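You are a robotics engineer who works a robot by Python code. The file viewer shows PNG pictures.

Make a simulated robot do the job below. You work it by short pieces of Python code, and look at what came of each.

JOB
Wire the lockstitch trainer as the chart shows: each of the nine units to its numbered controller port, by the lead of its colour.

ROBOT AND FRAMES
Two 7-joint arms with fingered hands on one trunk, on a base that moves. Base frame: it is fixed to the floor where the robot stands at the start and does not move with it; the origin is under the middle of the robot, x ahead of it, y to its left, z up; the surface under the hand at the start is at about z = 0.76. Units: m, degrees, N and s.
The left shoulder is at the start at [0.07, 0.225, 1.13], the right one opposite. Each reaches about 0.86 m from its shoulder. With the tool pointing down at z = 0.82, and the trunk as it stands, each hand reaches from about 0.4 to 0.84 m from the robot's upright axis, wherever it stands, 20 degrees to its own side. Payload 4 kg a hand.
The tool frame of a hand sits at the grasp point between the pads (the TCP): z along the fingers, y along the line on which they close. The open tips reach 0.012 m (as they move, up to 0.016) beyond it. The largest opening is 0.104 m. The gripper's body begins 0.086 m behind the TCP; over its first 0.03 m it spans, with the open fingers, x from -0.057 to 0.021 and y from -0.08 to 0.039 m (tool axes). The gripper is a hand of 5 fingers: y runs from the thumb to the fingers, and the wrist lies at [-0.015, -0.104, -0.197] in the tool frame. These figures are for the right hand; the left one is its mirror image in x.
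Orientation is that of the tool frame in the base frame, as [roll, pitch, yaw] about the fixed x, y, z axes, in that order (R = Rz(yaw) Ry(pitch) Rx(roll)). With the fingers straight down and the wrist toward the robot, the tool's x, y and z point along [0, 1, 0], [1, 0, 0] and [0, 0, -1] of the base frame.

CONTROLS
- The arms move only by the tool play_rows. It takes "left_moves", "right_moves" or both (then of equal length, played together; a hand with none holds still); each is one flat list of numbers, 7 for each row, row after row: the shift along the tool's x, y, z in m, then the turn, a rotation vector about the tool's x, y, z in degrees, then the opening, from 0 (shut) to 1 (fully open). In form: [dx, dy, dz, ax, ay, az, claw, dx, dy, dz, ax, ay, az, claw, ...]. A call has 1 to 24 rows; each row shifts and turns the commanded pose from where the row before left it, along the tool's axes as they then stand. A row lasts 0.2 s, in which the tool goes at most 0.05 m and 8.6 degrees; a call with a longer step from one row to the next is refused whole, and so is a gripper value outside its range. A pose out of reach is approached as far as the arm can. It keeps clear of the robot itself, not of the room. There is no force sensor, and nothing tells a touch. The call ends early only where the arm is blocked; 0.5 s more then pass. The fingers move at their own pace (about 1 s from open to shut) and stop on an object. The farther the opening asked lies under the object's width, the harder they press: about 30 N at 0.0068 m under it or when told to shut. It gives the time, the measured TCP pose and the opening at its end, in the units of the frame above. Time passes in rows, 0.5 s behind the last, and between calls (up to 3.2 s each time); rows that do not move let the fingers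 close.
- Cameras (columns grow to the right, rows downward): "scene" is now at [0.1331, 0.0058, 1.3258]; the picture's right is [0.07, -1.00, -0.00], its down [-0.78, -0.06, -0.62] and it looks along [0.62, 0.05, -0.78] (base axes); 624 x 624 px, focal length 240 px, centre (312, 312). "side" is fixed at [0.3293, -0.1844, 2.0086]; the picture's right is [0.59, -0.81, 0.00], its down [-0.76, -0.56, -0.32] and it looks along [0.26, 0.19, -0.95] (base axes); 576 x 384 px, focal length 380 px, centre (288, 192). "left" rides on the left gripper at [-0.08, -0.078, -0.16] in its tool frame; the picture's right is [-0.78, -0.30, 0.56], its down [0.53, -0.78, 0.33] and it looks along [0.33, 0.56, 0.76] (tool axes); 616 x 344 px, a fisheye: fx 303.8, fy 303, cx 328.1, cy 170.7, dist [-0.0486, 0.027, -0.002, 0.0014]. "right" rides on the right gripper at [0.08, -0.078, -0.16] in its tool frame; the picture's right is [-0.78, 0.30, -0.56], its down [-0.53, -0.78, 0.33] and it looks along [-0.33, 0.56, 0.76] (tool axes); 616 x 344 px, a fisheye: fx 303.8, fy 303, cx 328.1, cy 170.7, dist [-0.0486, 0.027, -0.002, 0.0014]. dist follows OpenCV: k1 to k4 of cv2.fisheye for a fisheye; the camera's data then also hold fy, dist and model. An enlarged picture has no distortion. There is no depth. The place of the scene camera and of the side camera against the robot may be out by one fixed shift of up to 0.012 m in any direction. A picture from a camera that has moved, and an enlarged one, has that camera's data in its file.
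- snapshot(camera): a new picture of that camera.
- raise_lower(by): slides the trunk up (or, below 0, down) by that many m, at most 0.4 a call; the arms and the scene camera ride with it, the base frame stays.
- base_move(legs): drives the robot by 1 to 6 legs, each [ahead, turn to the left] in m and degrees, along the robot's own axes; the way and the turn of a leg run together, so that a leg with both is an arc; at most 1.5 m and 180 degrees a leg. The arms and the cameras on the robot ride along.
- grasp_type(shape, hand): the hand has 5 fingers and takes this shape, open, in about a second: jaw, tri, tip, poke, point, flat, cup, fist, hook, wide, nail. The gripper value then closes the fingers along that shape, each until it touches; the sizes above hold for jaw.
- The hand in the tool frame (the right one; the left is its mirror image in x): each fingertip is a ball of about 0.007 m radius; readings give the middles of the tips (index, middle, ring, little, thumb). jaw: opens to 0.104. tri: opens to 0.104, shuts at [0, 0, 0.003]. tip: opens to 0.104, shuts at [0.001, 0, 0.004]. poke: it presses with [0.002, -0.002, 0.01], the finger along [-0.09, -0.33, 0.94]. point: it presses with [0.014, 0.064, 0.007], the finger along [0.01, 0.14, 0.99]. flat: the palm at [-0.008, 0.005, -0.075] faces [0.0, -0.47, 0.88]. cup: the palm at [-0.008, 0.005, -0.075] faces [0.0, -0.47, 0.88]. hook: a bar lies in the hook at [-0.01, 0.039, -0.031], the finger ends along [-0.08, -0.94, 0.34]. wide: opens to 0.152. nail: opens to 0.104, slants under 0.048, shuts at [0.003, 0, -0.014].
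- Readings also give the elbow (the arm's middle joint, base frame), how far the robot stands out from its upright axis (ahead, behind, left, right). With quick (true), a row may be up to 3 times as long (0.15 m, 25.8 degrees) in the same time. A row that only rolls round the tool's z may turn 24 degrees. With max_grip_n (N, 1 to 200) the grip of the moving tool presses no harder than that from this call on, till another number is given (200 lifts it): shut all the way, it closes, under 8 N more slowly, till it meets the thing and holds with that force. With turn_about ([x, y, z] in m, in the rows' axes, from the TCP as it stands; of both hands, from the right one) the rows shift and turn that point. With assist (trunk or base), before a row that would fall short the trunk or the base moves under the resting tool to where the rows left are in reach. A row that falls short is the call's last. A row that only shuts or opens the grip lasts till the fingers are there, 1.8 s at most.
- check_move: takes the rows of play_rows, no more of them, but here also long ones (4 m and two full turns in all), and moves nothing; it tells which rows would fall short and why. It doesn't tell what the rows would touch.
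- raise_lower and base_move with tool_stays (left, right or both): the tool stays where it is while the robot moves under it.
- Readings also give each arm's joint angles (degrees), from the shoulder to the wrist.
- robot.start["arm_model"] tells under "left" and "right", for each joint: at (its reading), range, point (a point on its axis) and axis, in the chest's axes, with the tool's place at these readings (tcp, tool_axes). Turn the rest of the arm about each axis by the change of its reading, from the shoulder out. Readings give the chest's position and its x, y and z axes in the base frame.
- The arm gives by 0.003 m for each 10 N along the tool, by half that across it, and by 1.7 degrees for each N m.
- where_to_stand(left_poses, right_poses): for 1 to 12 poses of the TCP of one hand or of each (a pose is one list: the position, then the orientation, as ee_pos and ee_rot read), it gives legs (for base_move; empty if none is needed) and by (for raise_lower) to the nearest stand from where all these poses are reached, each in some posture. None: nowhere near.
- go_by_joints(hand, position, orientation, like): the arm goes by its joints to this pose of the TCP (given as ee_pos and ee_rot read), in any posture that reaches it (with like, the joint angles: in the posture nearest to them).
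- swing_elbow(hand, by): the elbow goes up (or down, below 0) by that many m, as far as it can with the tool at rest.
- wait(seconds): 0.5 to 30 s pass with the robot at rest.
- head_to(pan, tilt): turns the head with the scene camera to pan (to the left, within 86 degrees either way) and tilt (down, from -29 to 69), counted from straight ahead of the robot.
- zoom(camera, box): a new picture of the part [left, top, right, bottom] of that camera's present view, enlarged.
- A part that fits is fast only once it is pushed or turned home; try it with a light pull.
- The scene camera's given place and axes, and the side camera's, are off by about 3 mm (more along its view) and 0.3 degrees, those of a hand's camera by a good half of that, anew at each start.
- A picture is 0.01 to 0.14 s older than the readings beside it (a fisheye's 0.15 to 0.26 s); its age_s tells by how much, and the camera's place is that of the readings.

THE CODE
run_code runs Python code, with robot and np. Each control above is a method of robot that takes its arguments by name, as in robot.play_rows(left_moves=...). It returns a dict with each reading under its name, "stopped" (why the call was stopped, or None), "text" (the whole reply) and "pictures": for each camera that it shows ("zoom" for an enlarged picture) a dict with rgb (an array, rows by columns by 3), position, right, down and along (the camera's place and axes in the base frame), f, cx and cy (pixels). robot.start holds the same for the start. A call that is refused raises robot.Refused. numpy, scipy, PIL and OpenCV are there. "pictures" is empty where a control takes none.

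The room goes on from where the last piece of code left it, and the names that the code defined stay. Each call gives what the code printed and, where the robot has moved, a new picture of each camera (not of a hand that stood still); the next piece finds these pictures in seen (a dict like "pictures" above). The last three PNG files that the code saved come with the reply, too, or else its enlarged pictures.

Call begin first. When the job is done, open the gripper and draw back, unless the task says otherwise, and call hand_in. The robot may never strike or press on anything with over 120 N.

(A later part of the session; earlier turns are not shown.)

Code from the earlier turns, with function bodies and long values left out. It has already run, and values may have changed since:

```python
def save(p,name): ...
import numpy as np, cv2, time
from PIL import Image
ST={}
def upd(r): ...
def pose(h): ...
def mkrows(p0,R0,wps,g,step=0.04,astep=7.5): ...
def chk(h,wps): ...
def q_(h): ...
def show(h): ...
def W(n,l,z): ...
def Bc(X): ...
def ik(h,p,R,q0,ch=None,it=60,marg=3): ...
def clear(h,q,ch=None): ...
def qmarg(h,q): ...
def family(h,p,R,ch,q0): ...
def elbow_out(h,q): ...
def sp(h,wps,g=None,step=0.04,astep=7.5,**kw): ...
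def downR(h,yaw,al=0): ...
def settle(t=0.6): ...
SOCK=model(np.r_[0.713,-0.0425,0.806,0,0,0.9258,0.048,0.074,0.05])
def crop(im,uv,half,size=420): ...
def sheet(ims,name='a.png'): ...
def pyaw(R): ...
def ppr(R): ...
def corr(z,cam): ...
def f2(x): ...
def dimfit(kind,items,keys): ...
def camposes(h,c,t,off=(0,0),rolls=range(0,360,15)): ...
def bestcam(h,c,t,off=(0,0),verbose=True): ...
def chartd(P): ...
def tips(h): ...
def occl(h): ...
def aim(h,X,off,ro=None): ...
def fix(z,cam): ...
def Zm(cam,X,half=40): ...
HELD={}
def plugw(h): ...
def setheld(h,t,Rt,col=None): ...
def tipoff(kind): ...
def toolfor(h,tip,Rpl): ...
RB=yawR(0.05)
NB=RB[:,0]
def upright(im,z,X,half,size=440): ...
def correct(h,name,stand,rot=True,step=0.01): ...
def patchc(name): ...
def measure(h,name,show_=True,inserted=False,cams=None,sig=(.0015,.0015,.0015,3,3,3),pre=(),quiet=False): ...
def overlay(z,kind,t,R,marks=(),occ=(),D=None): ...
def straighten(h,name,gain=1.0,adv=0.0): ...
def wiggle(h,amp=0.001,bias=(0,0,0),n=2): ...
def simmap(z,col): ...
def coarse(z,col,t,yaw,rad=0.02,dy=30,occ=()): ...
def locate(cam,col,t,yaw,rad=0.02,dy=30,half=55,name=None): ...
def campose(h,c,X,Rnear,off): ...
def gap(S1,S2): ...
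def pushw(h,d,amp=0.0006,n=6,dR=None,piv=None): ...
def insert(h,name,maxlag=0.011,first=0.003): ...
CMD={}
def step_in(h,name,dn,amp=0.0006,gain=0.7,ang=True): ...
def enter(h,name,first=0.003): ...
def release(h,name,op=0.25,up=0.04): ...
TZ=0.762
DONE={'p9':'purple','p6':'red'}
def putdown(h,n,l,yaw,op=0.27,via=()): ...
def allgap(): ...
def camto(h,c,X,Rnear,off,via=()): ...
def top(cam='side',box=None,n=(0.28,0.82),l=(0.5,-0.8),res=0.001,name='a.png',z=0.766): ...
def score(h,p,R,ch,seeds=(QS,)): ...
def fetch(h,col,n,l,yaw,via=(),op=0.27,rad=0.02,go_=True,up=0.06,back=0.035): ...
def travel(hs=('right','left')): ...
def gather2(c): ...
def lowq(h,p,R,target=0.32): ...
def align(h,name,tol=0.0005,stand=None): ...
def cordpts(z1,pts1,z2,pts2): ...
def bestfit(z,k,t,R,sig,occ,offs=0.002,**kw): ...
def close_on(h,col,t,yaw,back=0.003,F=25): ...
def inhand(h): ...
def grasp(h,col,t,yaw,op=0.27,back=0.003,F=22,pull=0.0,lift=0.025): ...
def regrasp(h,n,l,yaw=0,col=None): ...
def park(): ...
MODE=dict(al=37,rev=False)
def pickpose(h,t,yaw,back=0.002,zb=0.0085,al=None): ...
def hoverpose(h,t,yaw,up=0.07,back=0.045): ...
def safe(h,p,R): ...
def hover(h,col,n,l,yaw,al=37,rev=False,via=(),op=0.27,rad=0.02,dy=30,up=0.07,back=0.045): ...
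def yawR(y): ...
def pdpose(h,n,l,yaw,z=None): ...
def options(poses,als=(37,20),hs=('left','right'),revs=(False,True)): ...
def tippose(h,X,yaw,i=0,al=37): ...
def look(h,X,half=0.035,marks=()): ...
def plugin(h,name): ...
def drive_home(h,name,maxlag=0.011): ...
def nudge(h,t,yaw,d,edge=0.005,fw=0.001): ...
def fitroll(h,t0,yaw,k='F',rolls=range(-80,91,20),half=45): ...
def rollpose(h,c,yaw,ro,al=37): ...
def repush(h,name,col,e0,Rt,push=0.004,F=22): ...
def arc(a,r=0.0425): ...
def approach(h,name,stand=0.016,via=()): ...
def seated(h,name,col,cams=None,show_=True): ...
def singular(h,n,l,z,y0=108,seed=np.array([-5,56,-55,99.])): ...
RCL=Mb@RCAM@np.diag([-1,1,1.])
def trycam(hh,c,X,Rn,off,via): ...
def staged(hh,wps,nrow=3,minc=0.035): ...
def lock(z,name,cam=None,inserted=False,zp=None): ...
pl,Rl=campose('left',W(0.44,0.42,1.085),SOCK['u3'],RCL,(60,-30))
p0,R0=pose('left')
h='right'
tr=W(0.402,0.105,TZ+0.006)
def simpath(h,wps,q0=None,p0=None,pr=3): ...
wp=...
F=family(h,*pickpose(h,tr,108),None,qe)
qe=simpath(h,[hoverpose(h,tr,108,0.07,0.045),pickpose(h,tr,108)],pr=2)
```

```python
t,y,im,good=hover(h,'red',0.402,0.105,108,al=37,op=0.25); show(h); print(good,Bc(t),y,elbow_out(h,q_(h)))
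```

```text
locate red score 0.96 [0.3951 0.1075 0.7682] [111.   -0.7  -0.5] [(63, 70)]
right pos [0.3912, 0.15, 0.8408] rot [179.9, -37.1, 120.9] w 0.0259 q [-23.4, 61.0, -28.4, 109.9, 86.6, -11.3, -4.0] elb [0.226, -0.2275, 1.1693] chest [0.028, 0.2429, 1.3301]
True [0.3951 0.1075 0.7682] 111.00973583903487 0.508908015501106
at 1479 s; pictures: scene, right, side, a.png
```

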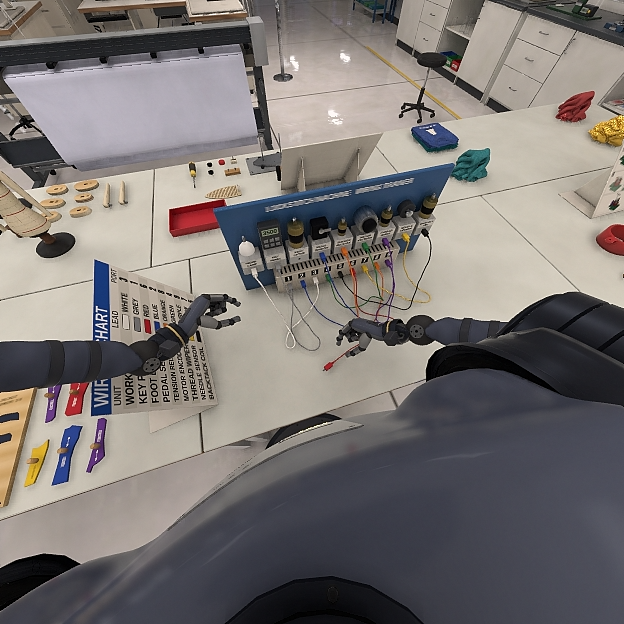

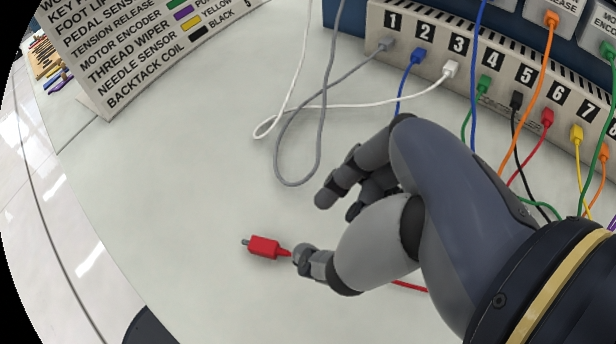

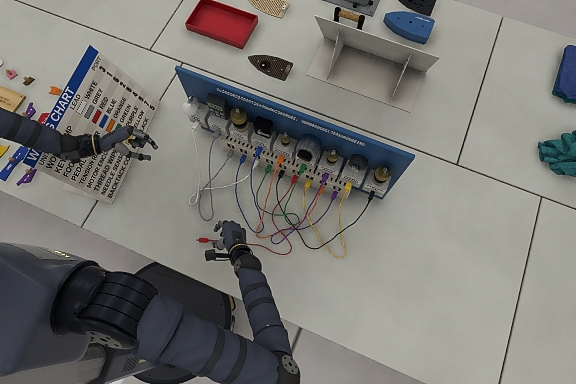

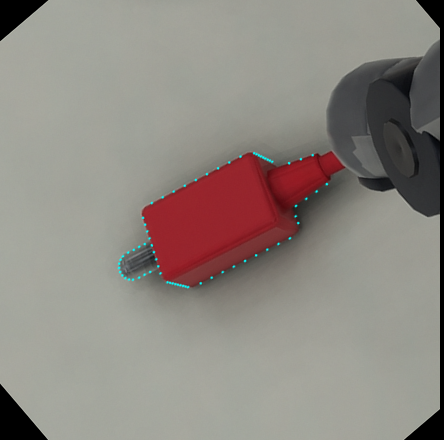

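```python
upd(robot.swing_elbow(hand=h,by=-0.07)); show(h); print(clear(h,q_(h)),elbow_out(h,q_(h)))
t,y,im,qq=locate(h,'red',t,y,rad=0.01,dy=15); y=111+(y-111+180)%360-180
ok,im2=grasp(h,'red',t,y,op=0.24,back=0.003); print(ok); show(h); sheet([im,im2])
```

```text
right pos [0.3922, 0.1501, 0.842] rot [179.9, -37.1, 120.9] w 0.0259 q [-33.1, 38.8, -3.0, 110.0, 78.2, -35.4, -11.9] elb [0.1322, -0.1818, 1.1044] chest [0.0276, 0.2433, 1.3297]
(np.float64(0.444519227021131), np.float64(0.2270700363564914), np.float64(0.0832230193027417)) 0.43084838426170036
locate red score 0.98 [0.3967 0.1074 0.7682] [111.2  -0.5  -0.2] [(67, 70)]
 refit [ 0.7 -0.9 -0. ] [111.2  -0.5  -0.1] [(48, 54)]
 held w 0.0078 inhand [ 2.7 -3.   6.1] [114.1  -1.   -0.3] [(46, 49)]
  w1 0.0092 [0.0021, 0.0099, 0.0052] [0.0009, -0.0149, 0.0032]
True
right pos [0.3662, 0.191, 0.797] rot [-179.9, -37.0, 124.1] w 0.0078 q [-28.1, 33.5, -11.8, 103.9, 73.7, -33.6, -15.7] elb [0.132, -0.152, 1.0751] chest [0.0282, 0.2429, 1.3297]
at 1488 s; pictures: scene, right, side, a.png
```

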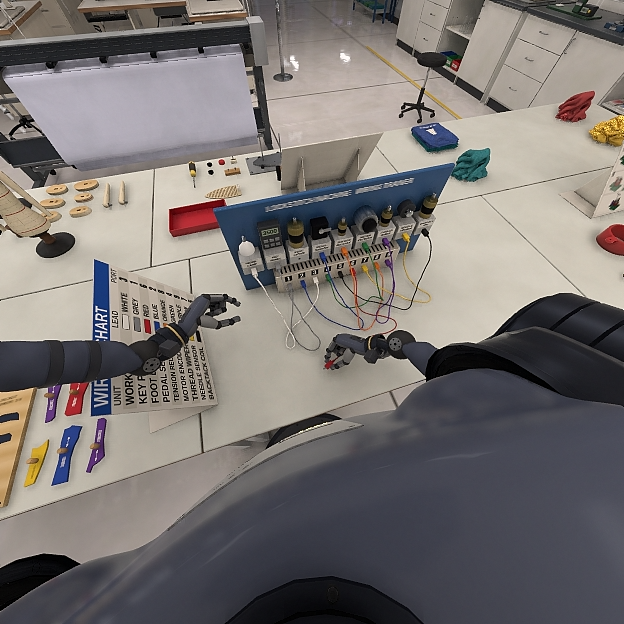

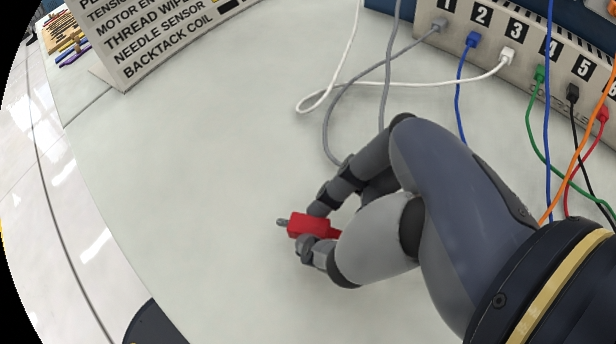

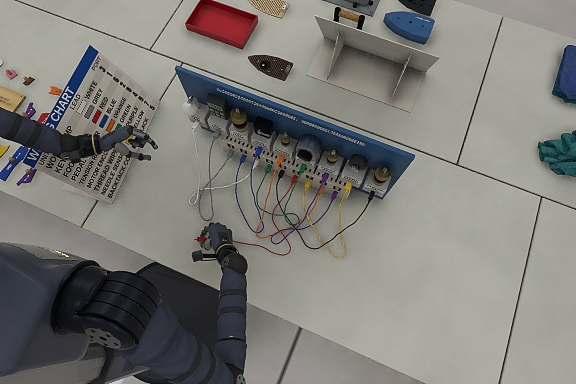

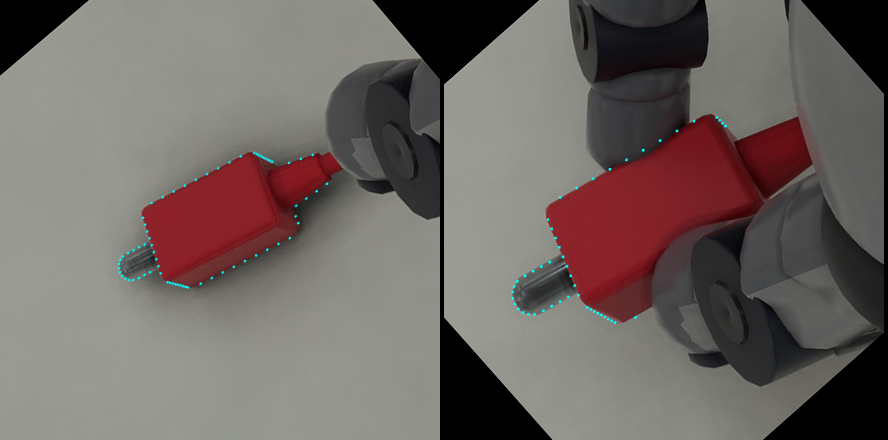

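```python
wpR=[pdpose(h,0.43,0.07,85,0.82),pdpose(h,0.49,0.05,50,0.87),pdpose(h,0.56,0.07,20,0.92),pdpose(h,0.62,0.10,0,0.94)]
qe=simpath(h,wpR+[toolfor(h,SOCK['u3']-0.016*NB,RB),toolfor(h,SOCK['u3']+0.01*NB,RB)],pr=2)
print(chk(h,wpR)[:200])
```

```text
0 True [0.406 0.095 0.802] [-31.  32.  -9. 106.  70. -31. -10.] [0.4   0.239 0.044] 35
2 True [0.419 0.079 0.813] [-35.  27.  -3. 109.  59. -29.   2.] [0.422 0.235 0.054] 31
4 True [0.432 0.064 0.823] [-38.  17.   4. 113.  48. -30.  11.] [0.443 0.233 0.064] 28
6 True [0.455 0.056 0.843] [-37.   2.  10. 118.  32. -35.  21.] [0.455 0.223 0.084] 25
8 True [0.477 0.048 0.863] [-33. -13.  15. 122.  17. -38.  27.] [0.466 0.213 0.104] 10
10 True [0.502 0.048 0.883] [-30. -20.  12. 124.  -6. -40.  47.] [0.459 0.199 0.124] 3
12 True [0.528 0.057 0.903] [-25. -20.   4. 123. -32. -47.  74.] [0.436 0.181 0.144] 3
14 True [0.555 0.065 0.923] [-18. -20.  -3. 120. -50. -59.  92.] [0.407 0.161 0.164] 3
16 True [0.594 0.087 0.937] [ -6. -20.  -8. 109. -62. -75. 108.] [0.368 0.128 0.177] 3
18 True [0.641 0.1   0.936] [  6. -20.  -8.  97. -65. -82. 116.] [0.345 0.082 0.177] 3
20 True [0.694 0.103 0.929] [ 15. -18.  -4.  85. -63. -80. 119.] [0.34 0.03 0.17] 5
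every row is in reach
right fingertips at the last pose, as now bent (base frame): [[0.582, 0.224, 0.941], [0.534, 0.228, 0.984], [0.516, 0.226, 0.979], [0.504, 0.225, 0.976], [0.576, 0.248, 0.942]]
at 1488 s; pictures: scene, side
```

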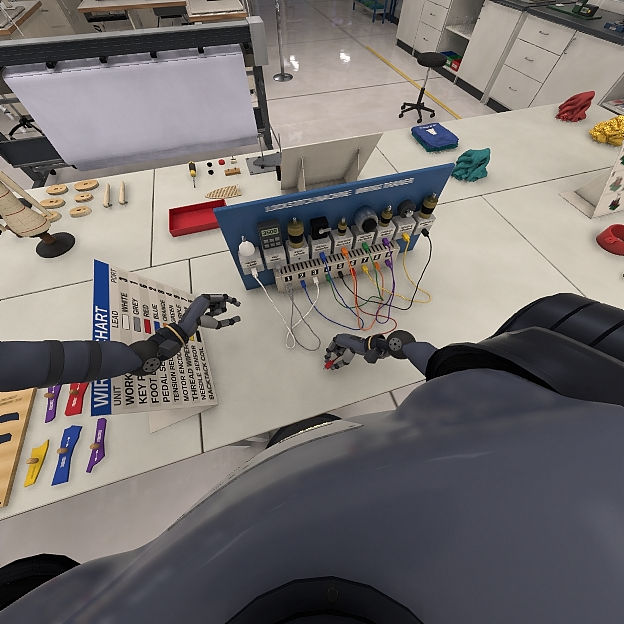

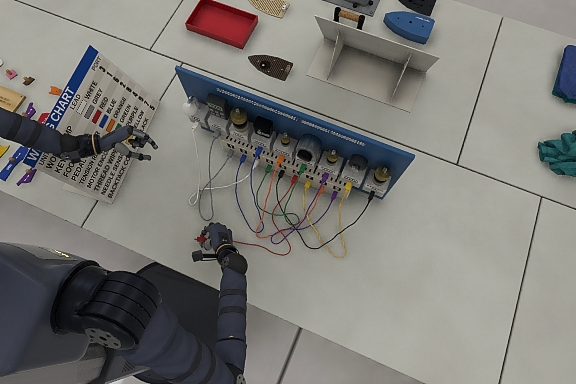

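```python
sp(h,[wpR[0],pdpose(h,0.46,0.06,65,0.845)],step=0.02,astep=5); settle(); show(h)
upd(robot.swing_elbow(hand=h,by=0.04)); show(h)
sp(h,wpR[1:3],step=0.02,astep=5); settle(); show(h); print(allgap(),qmarg(h,q_(h)))
im=inhand(h); sheet([im])
```

```text
right pos [0.4349, 0.1556, 0.8466] rot [-179.5, -38.2, 74.6] w 0.0077 q [-37.3, 2.0, 8.3, 118.9, 21.1, -32.5, 34.3] elb [0.0048, -0.0191, 1.0555] chest [0.0279, 0.2434, 1.3299]
right pos [0.4352, 0.1552, 0.8469] rot [-179.6, -38.1, 74.5] w 0.0077 q [-36.1, 32.6, -12.9, 118.9, -17.3, -31.3, 98.4] elb [0.0962, -0.1578, 1.0951] chest [0.0282, 0.243, 1.3311]
right pos [0.5262, 0.1923, 0.9249] rot [-178.9, -37.6, 30.0] w 0.0077 q [-11.6, 9.3, -21.7, 120.3, -40.3, -82.2, 114.4] elb [0.1462, -0.0031, 1.0093] chest [0.0276, 0.2416, 1.3291]
0.1832600198701156 23.700000000000003
 held w 0.0077 inhand [ 3.4 -2.6  6.5] [18.7  0.7  0.5] [(41, 45)]
at 1495 s; pictures: scene, right, side, a.png
```

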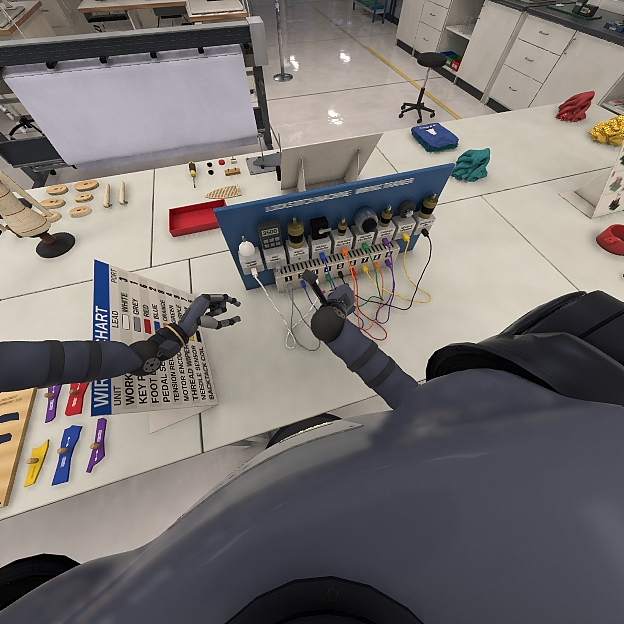

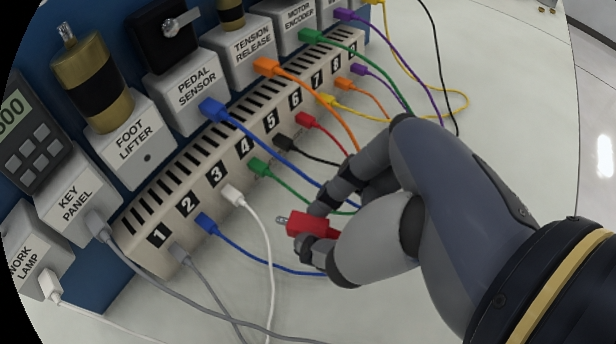

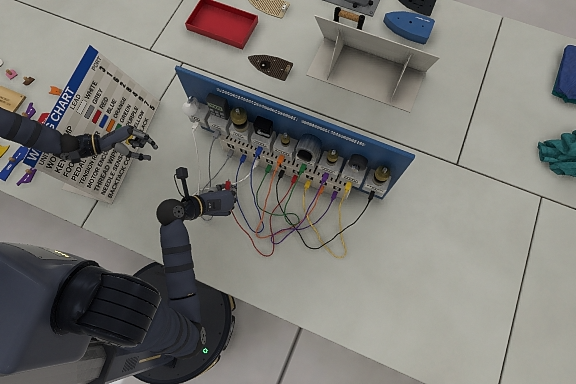

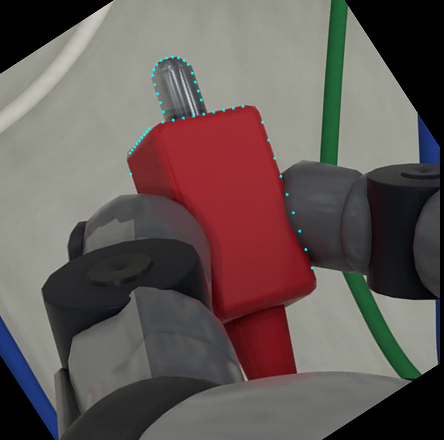

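```python
approach(h,'u3',0.016,via=[pdpose(h,0.61,0.095,3,0.94)]); print(allgap(),qmarg(h,q_(h)),clear(h,q_(h)))
e,Rt=measure(h,'u3',sig=(.002,.002,.002,3,3,3))
```

```text
right pos [0.6269, 0.2497, 0.9276] rot [180.0, -37.1, 11.9] w 0.0089 q [14.7, -1.2, -23.9, 91.1, -45.5, -95.8, 126.8] elb [0.2612, 0.1063, 1.0142] chest [0.0276, 0.2418, 1.3295]
0.08718862510776194 19.200000000000003 (np.float64(0.34510948426400495), np.float64(0.05580638538654649), np.float64(0.16960267894222716))
u3 tip(n,l,z)mm [-17.94  -3.38   0.09] ypr [-1.1  2.6  0.3] inl [(41, 46), (21, 40)] lock [0.97, 0.96] inhand [ 4.  -2.5  6. ]
at 1498 s; pictures: scene, right, side, a.png
```

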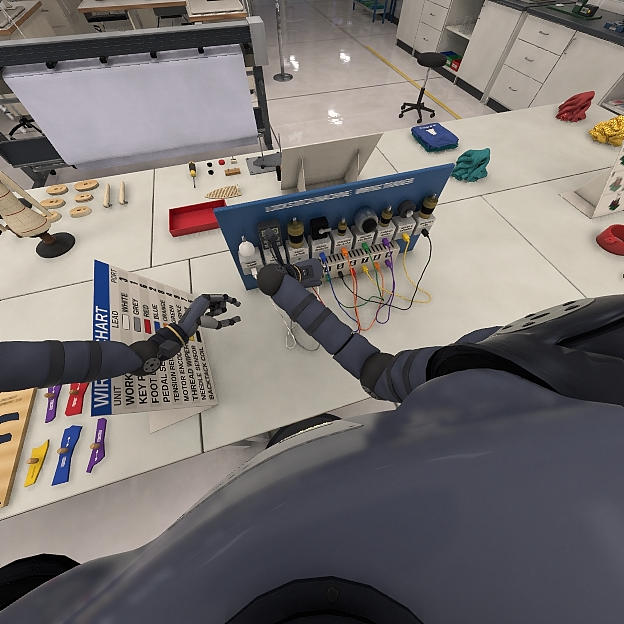

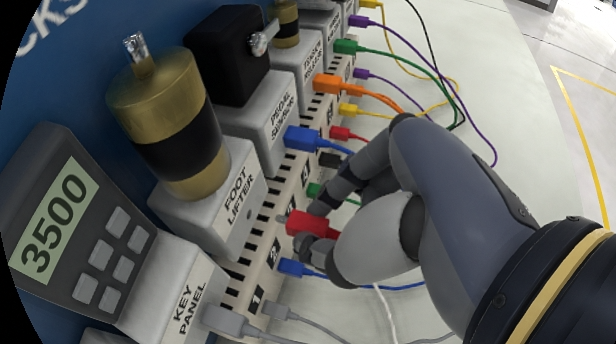

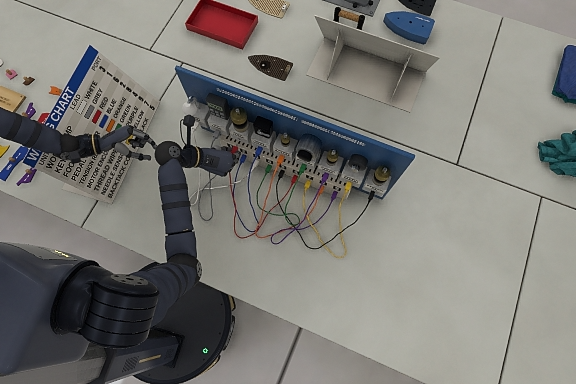

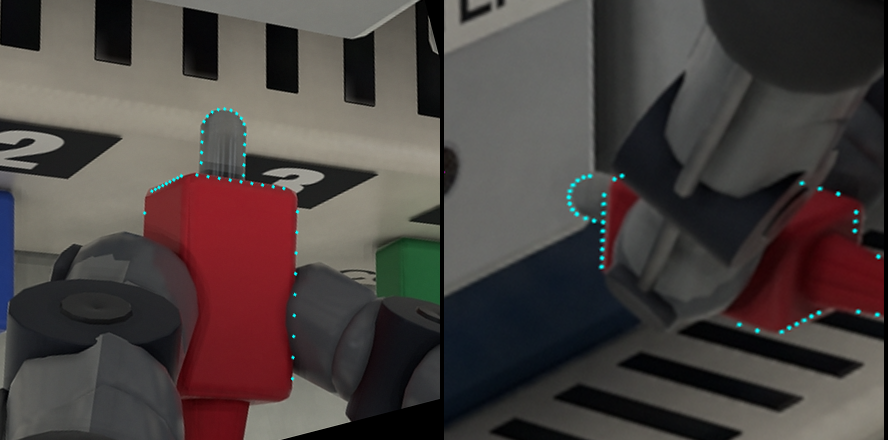

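```python
print(align(h,'u3',tol=0.0005)); show(h)
```

```text
u3 tip(n,l,z)mm [-17.96  -3.32   0.1 ] ypr [-0.9  2.9  1. ] inl [(42, 46), (23, 40)] lock [0.97, 0.96] inhand [ 4.  -2.5  6.1]
u3 tip(n,l,z)mm [-5.87  0.14 -0.09] ypr [0.3 0.8 2.3] inl [(45, 48), (27, 39)] lock [0.95, 0.97] inhand [ 3.7 -2.2  7. ]
True
right pos [0.638, 0.2549, 0.9296] rot [-179.9, -34.3, 12.7] w 0.0089 q [17.6, -2.0, -22.6, 88.3, -43.6, -96.3, 123.9] elb [0.2736, 0.1172, 1.0217] chest [0.0277, 0.2418, 1.3295]
at 1500 s; pictures: scene, right, side, a.png
```

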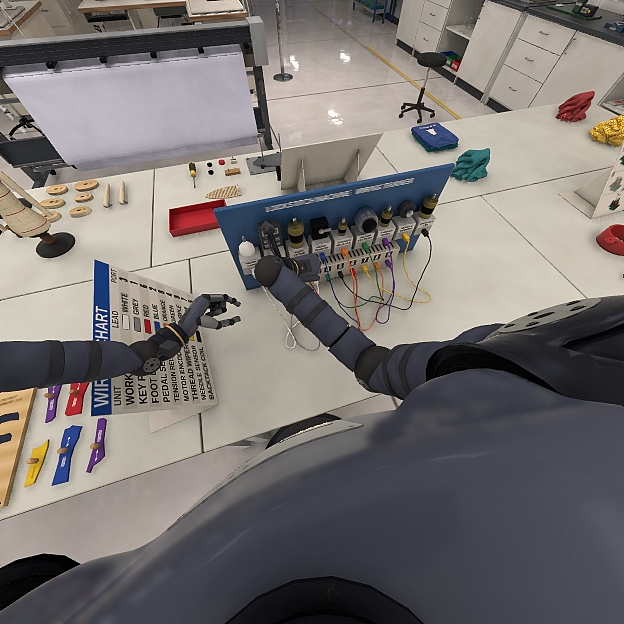

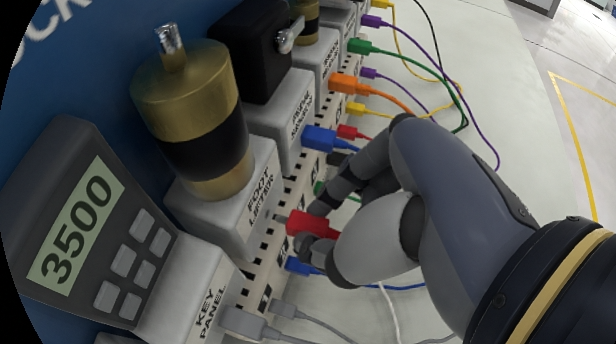

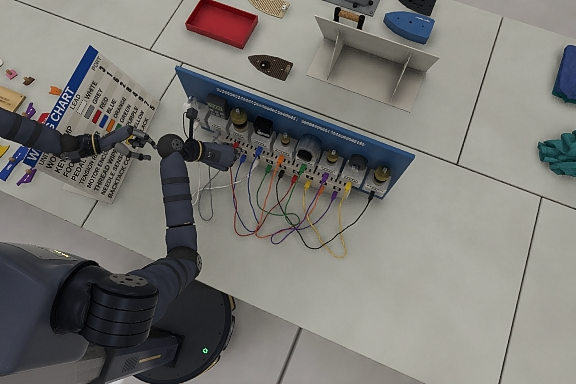

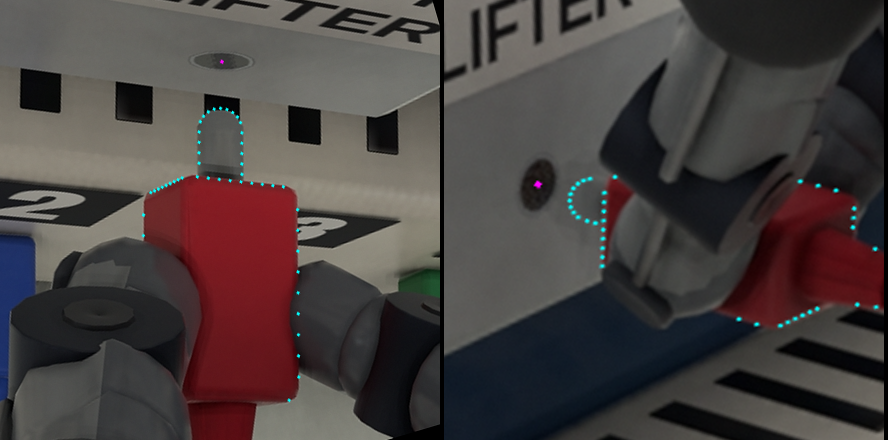

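```python
e=enter(h,'u3',first=0.003)
if e[0]>0.001 and HELD[h]['lockq']>0.7: print(drive_home(h,'u3'))
else: sheet(HELD[h]['ims'])
print(CMD[h],clear(h,q_(h)))
```

```text
u3 tip(n,l,z)mm [ 2.66 -0.3  -0.44] ypr [ 0.7 -0.2  2.6] inl [(31, 48), (25, 37)] lock [0.95, 1.0] inhand [ 2.9 -2.   6.7]
u3 tip(n,l,z)mm [ 4.63  0.14 -0.27] ypr [1.7 0.  1.6] inl [(29, 46), (12, 30)] lock [0.93, 0.99] inhand [ 1.6 -1.4  7.2]
   cmd 8.0 lag 3.4 [0.0268, 0.2428, 1.3306]
u3 tip(n,l,z)mm [5.93 0.12 0.09] ypr [ 2.8 -1.7  0.4] inl [(35, 47), (19, 30)] lock [0.97, 0.99] inhand [ 0.3 -1.2  6.7]
   cmd 13.0 lag 7.1 [0.0253, 0.2422, 1.3309]
u3 tip(n,l,z)mm [10.2   0.22 -0.43] ypr [ 0.3 -0.5  1.8] inl [(24, 45), (20, 30)] lock [0.94, 0.92] inhand [ 1.2 -1.3  6.4]
   cmd 16.9 lag 6.7 [0.025, 0.2427, 1.3316]
True
0.016932298427750445 (np.float64(0.3385773926653225), np.float64(0.026036857689031336), np.float64(0.17424614497771831))
at 1509 s; pictures: scene, right, side, a.png
```

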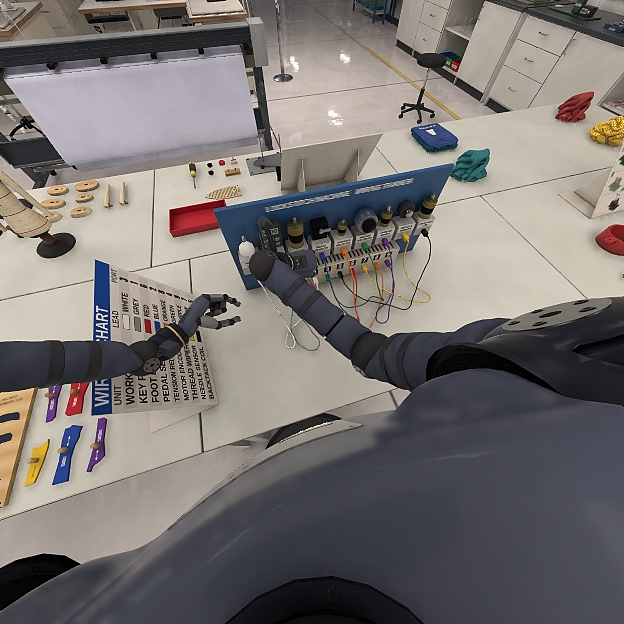

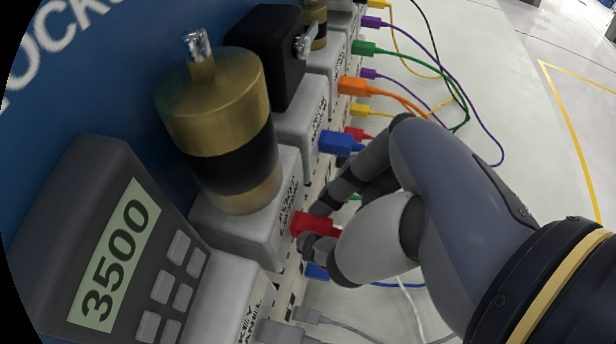

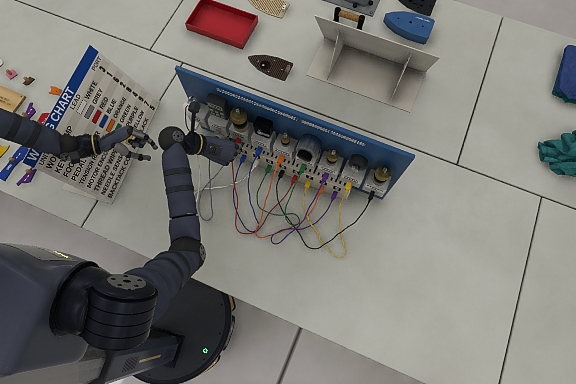

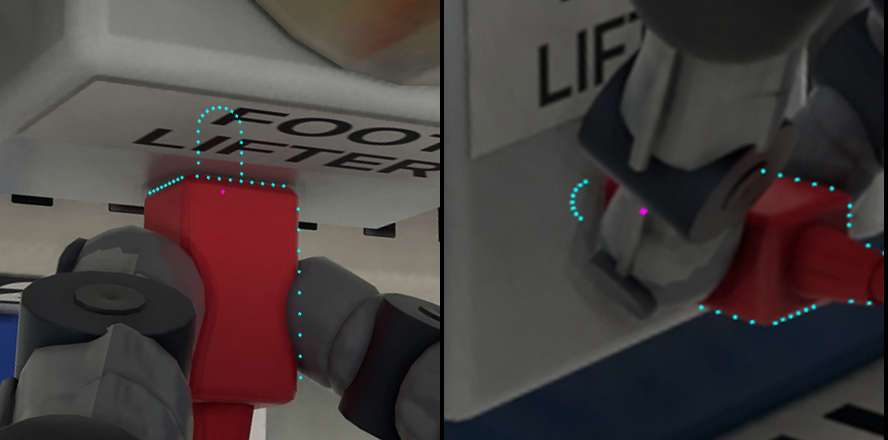

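```python
e,ims=release(h,'u3'); sheet(ims); show(h)
if abs(e[0])<0.0007: DONE['u3']='red'
print(len(DONE))
```

```text
spring [ 0.2  0.1 -0.3]
SEATED? u3 red front(n,l,z)mm [-0.07  0.22  0.16] [-0.9  0.3  2.7] [(57, 68), (49, 59)] [0.98, 0.99]
right pos [0.6172, 0.2508, 0.9719] rot [-179.8, -35.9, 9.0] w 0.0268 q [18.6, 0.1, -27.1, 96.1, -43.3, -106.6, 124.8] elb [0.2824, 0.1099, 1.0222] chest [0.0277, 0.2424, 1.3292]
18
at 1513 s; pictures: scene, right, side, a.png
```

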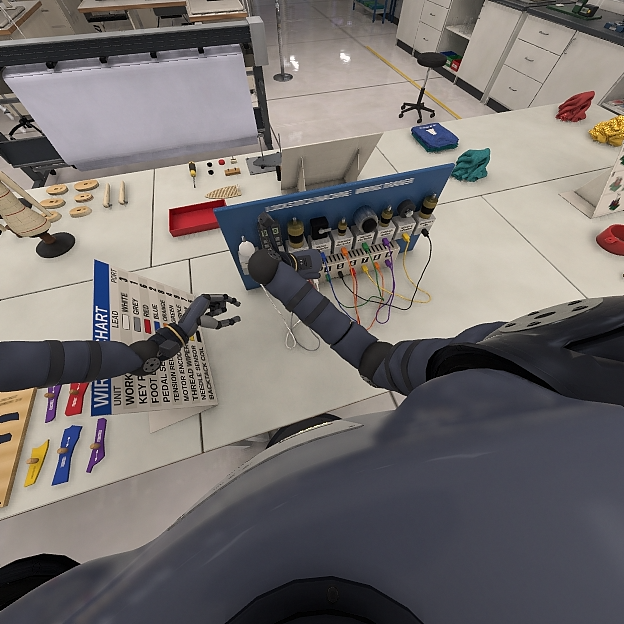

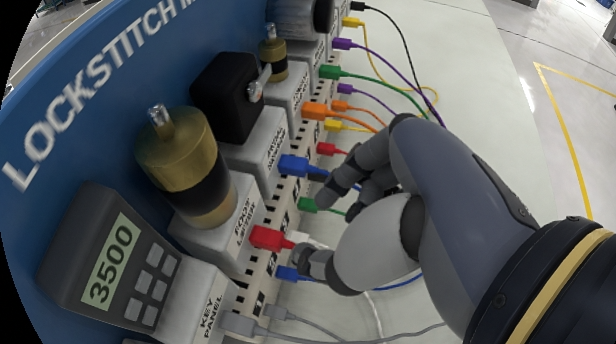

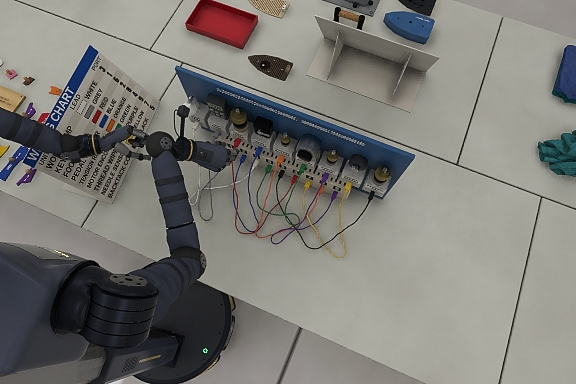

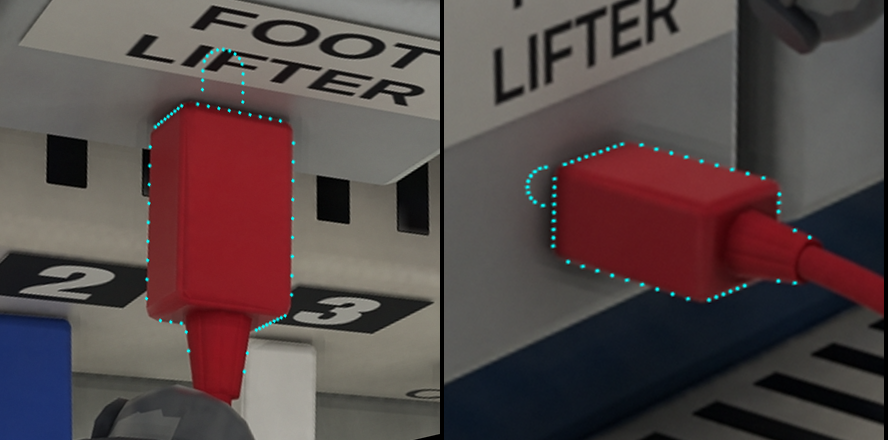

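```python
p,R=pose(h); sp(h,[(p-0.05*NB+[0,0,0.025],R),(W(0.55,-0.05,1.0),R)],step=0.025); settle(); show(h)
S0=robot.start['pictures']
print(S0.keys())
a=Image.fromarray(S0['side']['rgb']).crop((100,60,420,330)).resize((960,810),Image.LANCZOS); a.save('b.png')
a=Image.fromarray(S0['scene']['rgb']); a.save('c.png')
top('side',n=(0.28,0.75),l=(-0.4,0.35),name='a.png')
```

```text
right pos [0.5472, 0.0761, 0.9987] rot [-179.8, -35.9, 9.0] w 0.0268 q [-5.8, 12.2, -9.4, 129.5, -37.8, -103.6, 111.0] elb [0.1831, -0.0097, 1.0097] chest [0.0277, 0.2424, 1.3294]
dict_keys(['scene', 'right', 'left', 'side'])
at 1516 s; pictures: scene, right, side, b.png, c.png, a.png
```

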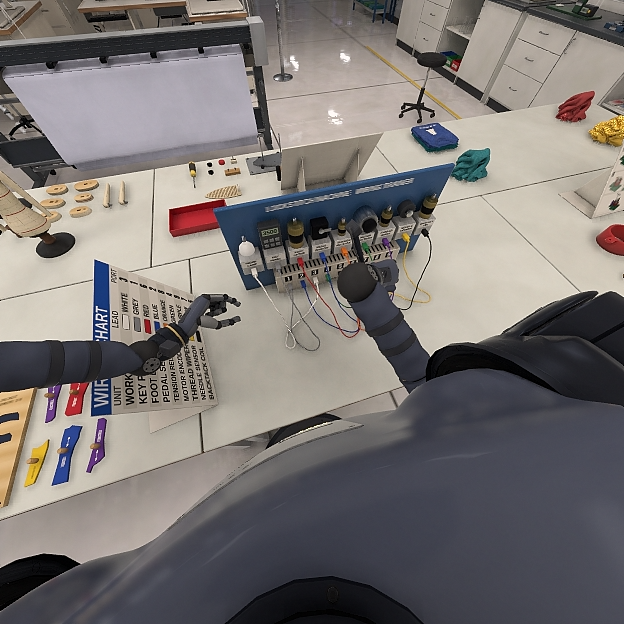

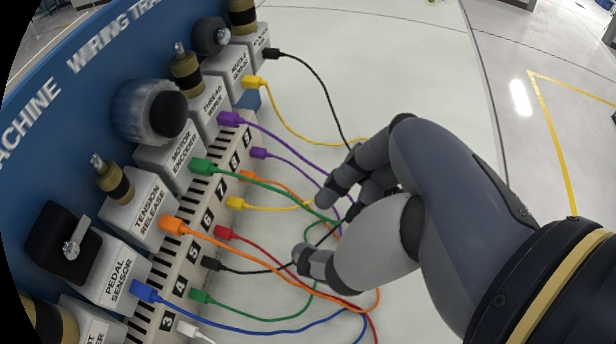

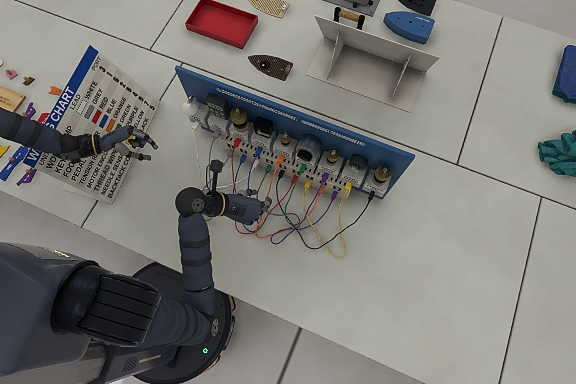

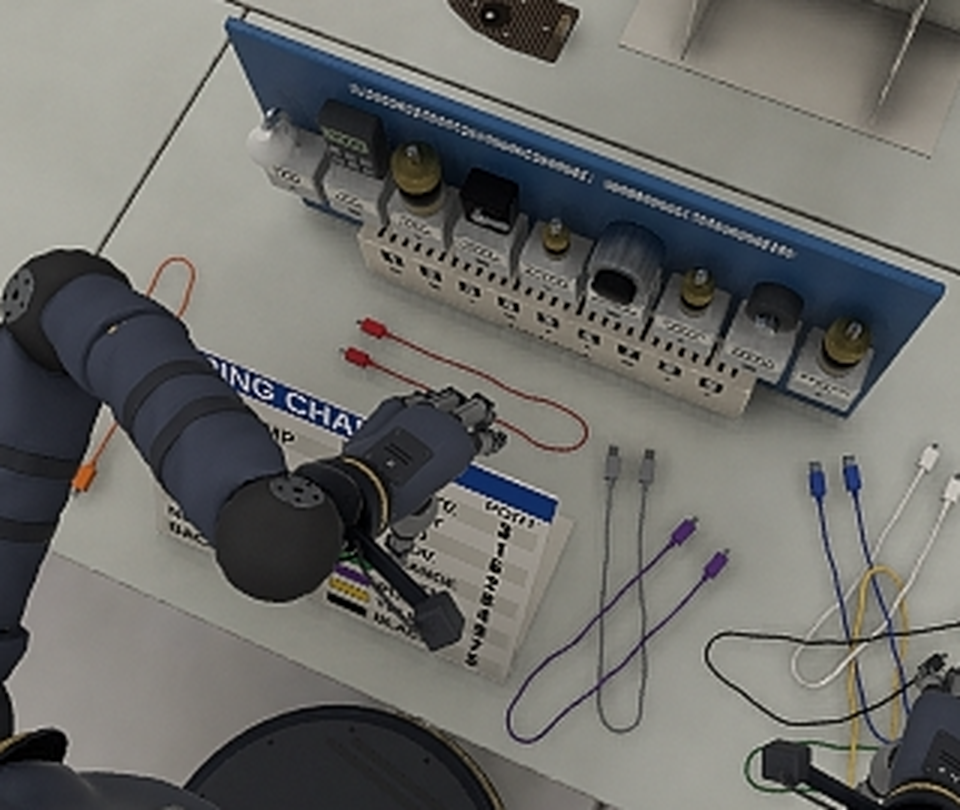

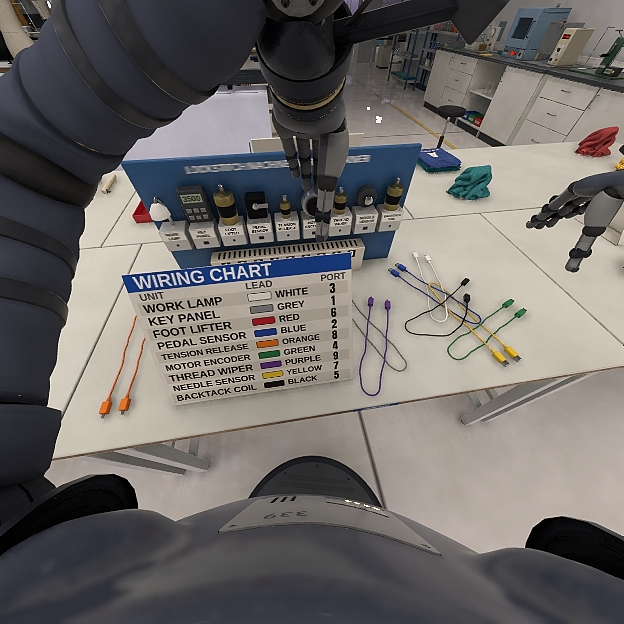

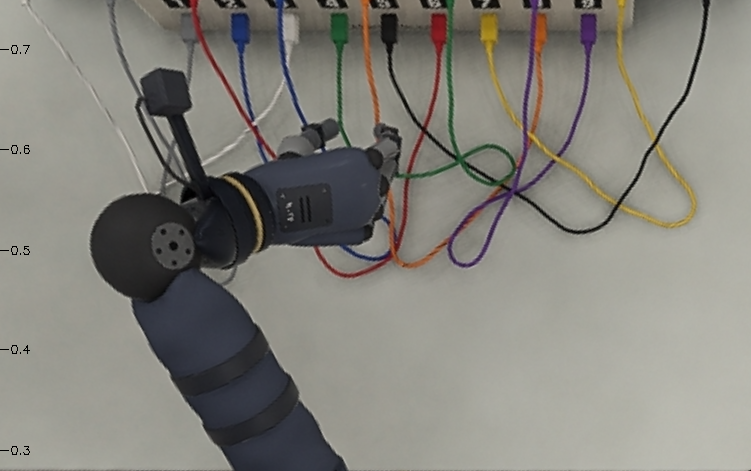

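```python
sp(h,[(W(0.47,-0.10,0.97),downR(h,25,37)),(W(0.42,-0.22,0.92),downR(h,40,37))],g=0.08); settle(); show(h)
top('side',n=(0.35,0.75),l=(-0.38,0.32),name='a.png'); top('scene',n=(0.35,0.75),l=(-0.38,0.32),name='b.png')
print(ST['right_fingertips'], pose(h)[0])
```

```text
right pos [0.4581, -0.1185, 0.922] rot [180.0, -36.9, 53.1] w 0.0091 q [-66.9, 35.4, 32.9, 118.8, 17.9, -18.4, 89.4] elb [0.0248, -0.2135, 1.2118] chest [0.0276, 0.2424, 1.329]
[[0.0009, 0.0115, 0.0038], [-0.0084, -0.0033, -0.0475], [-0.0251, -0.0069, -0.0555], [-0.0357, -0.0081, -0.0617], [0.0007, -0.0122, 0.0024]] [ 0.4581 -0.1185  0.922 ]
at 1519 s; pictures: scene, right, side, a.png, b.png
```

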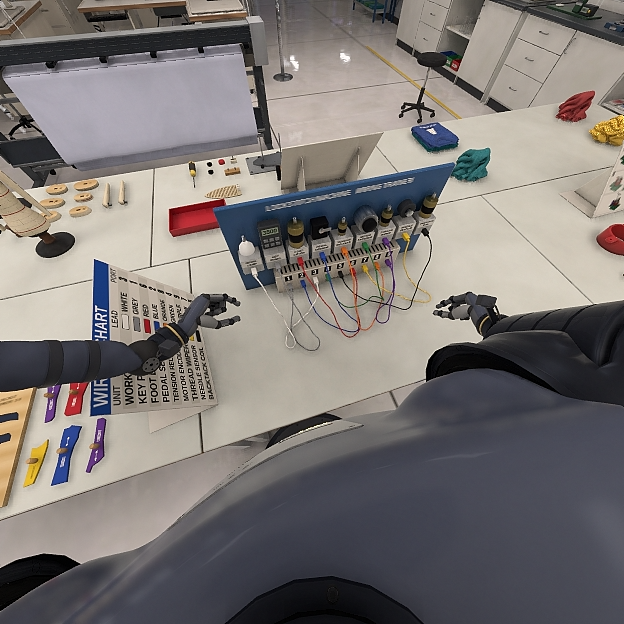

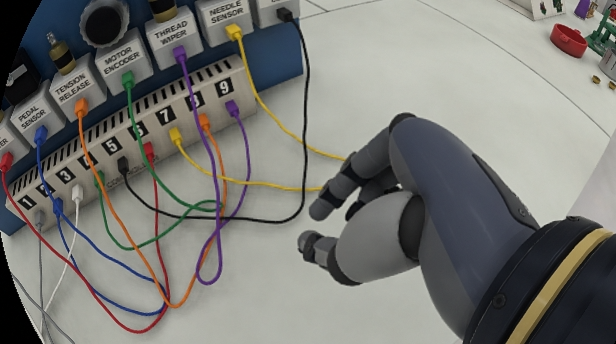

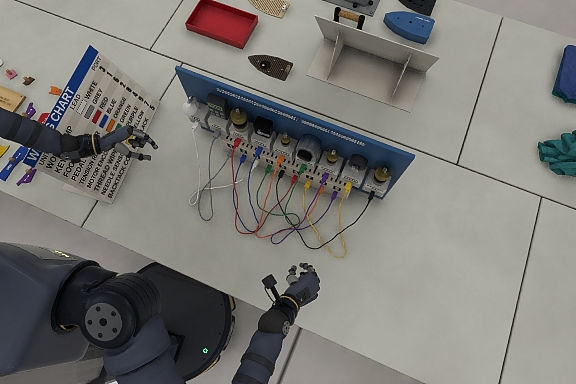

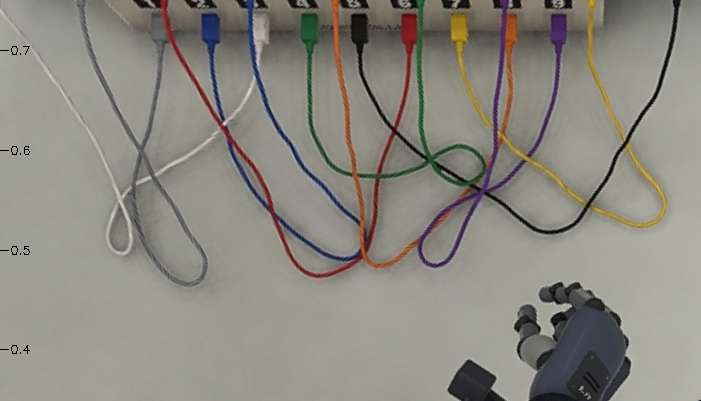

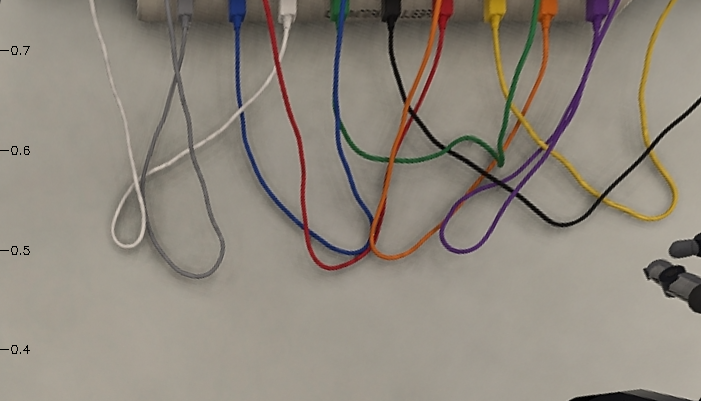

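```python
def forkpose(h,n,l,yaw,z=None):
    R=downR(h,yaw,37); f=np.array(ST[h+'_fingertips']); m=(f[0]+f[4])/2
    low=min((R@f[0])[2],(R@f[4])[2]); p=W(n,l,0)-R@m; p[2]=(TZ+0.0075 if z is None else z)-low
    return p,R
wp=[forkpose(h,0.45,-0.105,10,0.83),forkpose(h,0.45,-0.105,10),forkpose(h,0.545,-0.155,0),forkpose(h,0.53,-0.15,0,0.80)]
qe=simpath(h,wp,pr=3); print(chk(h,wp)[:200])
```

```text
0 True [ 0.425 -0.197  0.904] [-58.  26.  28. 121.  10. -27.  89.] [0.677 0.281 0.146] 8
3 True [ 0.442 -0.128  0.85 ] [-38.  -4.  21. 120. -19. -38.  90.] [0.554 0.275 0.092] 19
6 True [ 0.448 -0.106  0.772] [-29. -16.  25. 104. -36. -27.  97.] [0.483 0.272 0.014] 7
9 True [ 0.519 -0.143  0.772] [-14. -13.  30.  96. -40. -34.  98.] [0.456 0.196 0.014] 10
11 True [ 0.527 -0.15   0.802] [-13. -14.  30. 101. -38. -40.  96.] [0.455 0.184 0.044] 9
every row is in reach
right fingertips at the last pose, as now bent (base frame): [[0.553, -0.038, 0.799], [0.512, -0.033, 0.834], [0.494, -0.033, 0.831], [0.481, -0.035, 0.83], [0.546, -0.016, 0.799
at 1519 s; pictures: scene, side
```

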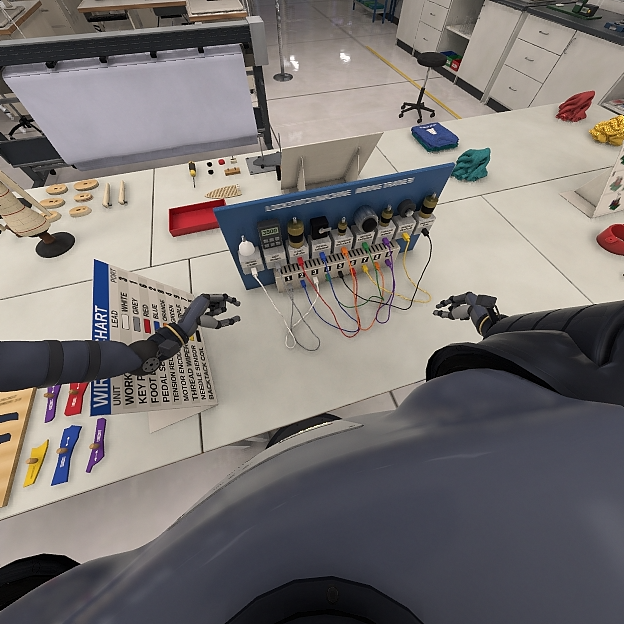

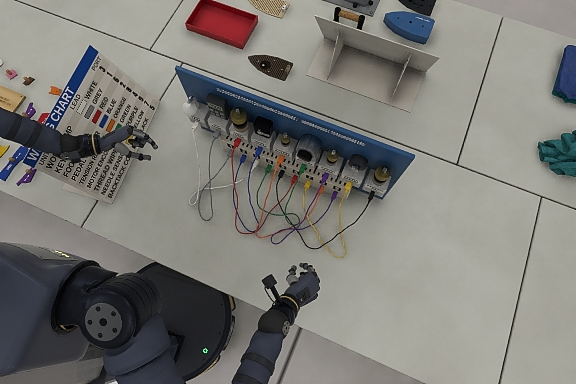

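```python
sp(h,[forkpose(h,0.45,-0.10,15,0.83),forkpose(h,0.455,-0.10,15,0.785)],step=0.025); settle(); 
sp(h,[forkpose(h,0.458,-0.10,15)],step=0.008); settle(); show(h)
sp(h,[forkpose(h,0.50,-0.125,10),forkpose(h,0.54,-0.165,10)],step=0.012); settle(); show(h)
save(Zm('right',pose(h)[0],110),'b.png')
sp(h,[forkpose(h,0.52,-0.155,10,0.775),forkpose(h,0.47,-0.14,15,0.82),forkpose(h,0.41,-0.12,25,0.86)],step=0.02); settle(); show(h)
top('scene',n=(0.35,0.75),l=(-0.38,0.32),name='a.png')
```

```text
right pos [0.4682, 0.006, 0.772] rot [179.8, -36.7, 28.1] w 0.0091 q [-33.6, 2.7, 9.2, 103.0, -41.5, -36.5, 118.6] elb [0.0275, -0.0204, 1.0465] chest [0.0278, 0.2441, 1.3307]
right pos [0.5604, -0.0406, 0.773] rot [-179.8, -37.2, 22.7] w 0.0092 q [-21.4, 16.5, 6.5, 93.0, -31.1, -44.3, 123.2] elb [0.1168, -0.0673, 1.0283] chest [0.0278, 0.2441, 1.3302]
right pos [0.4256, -0.0263, 0.8632] rot [179.9, -36.8, 38.3] w 0.0092 q [-53.6, 21.5, 9.2, 123.1, -28.9, -38.8, 121.5] elb [-0.0018, -0.1418, 1.1331] chest [0.0278, 0.2434, 1.3314]
at 1531 s; pictures: scene, right, side, b.png, a.png
```

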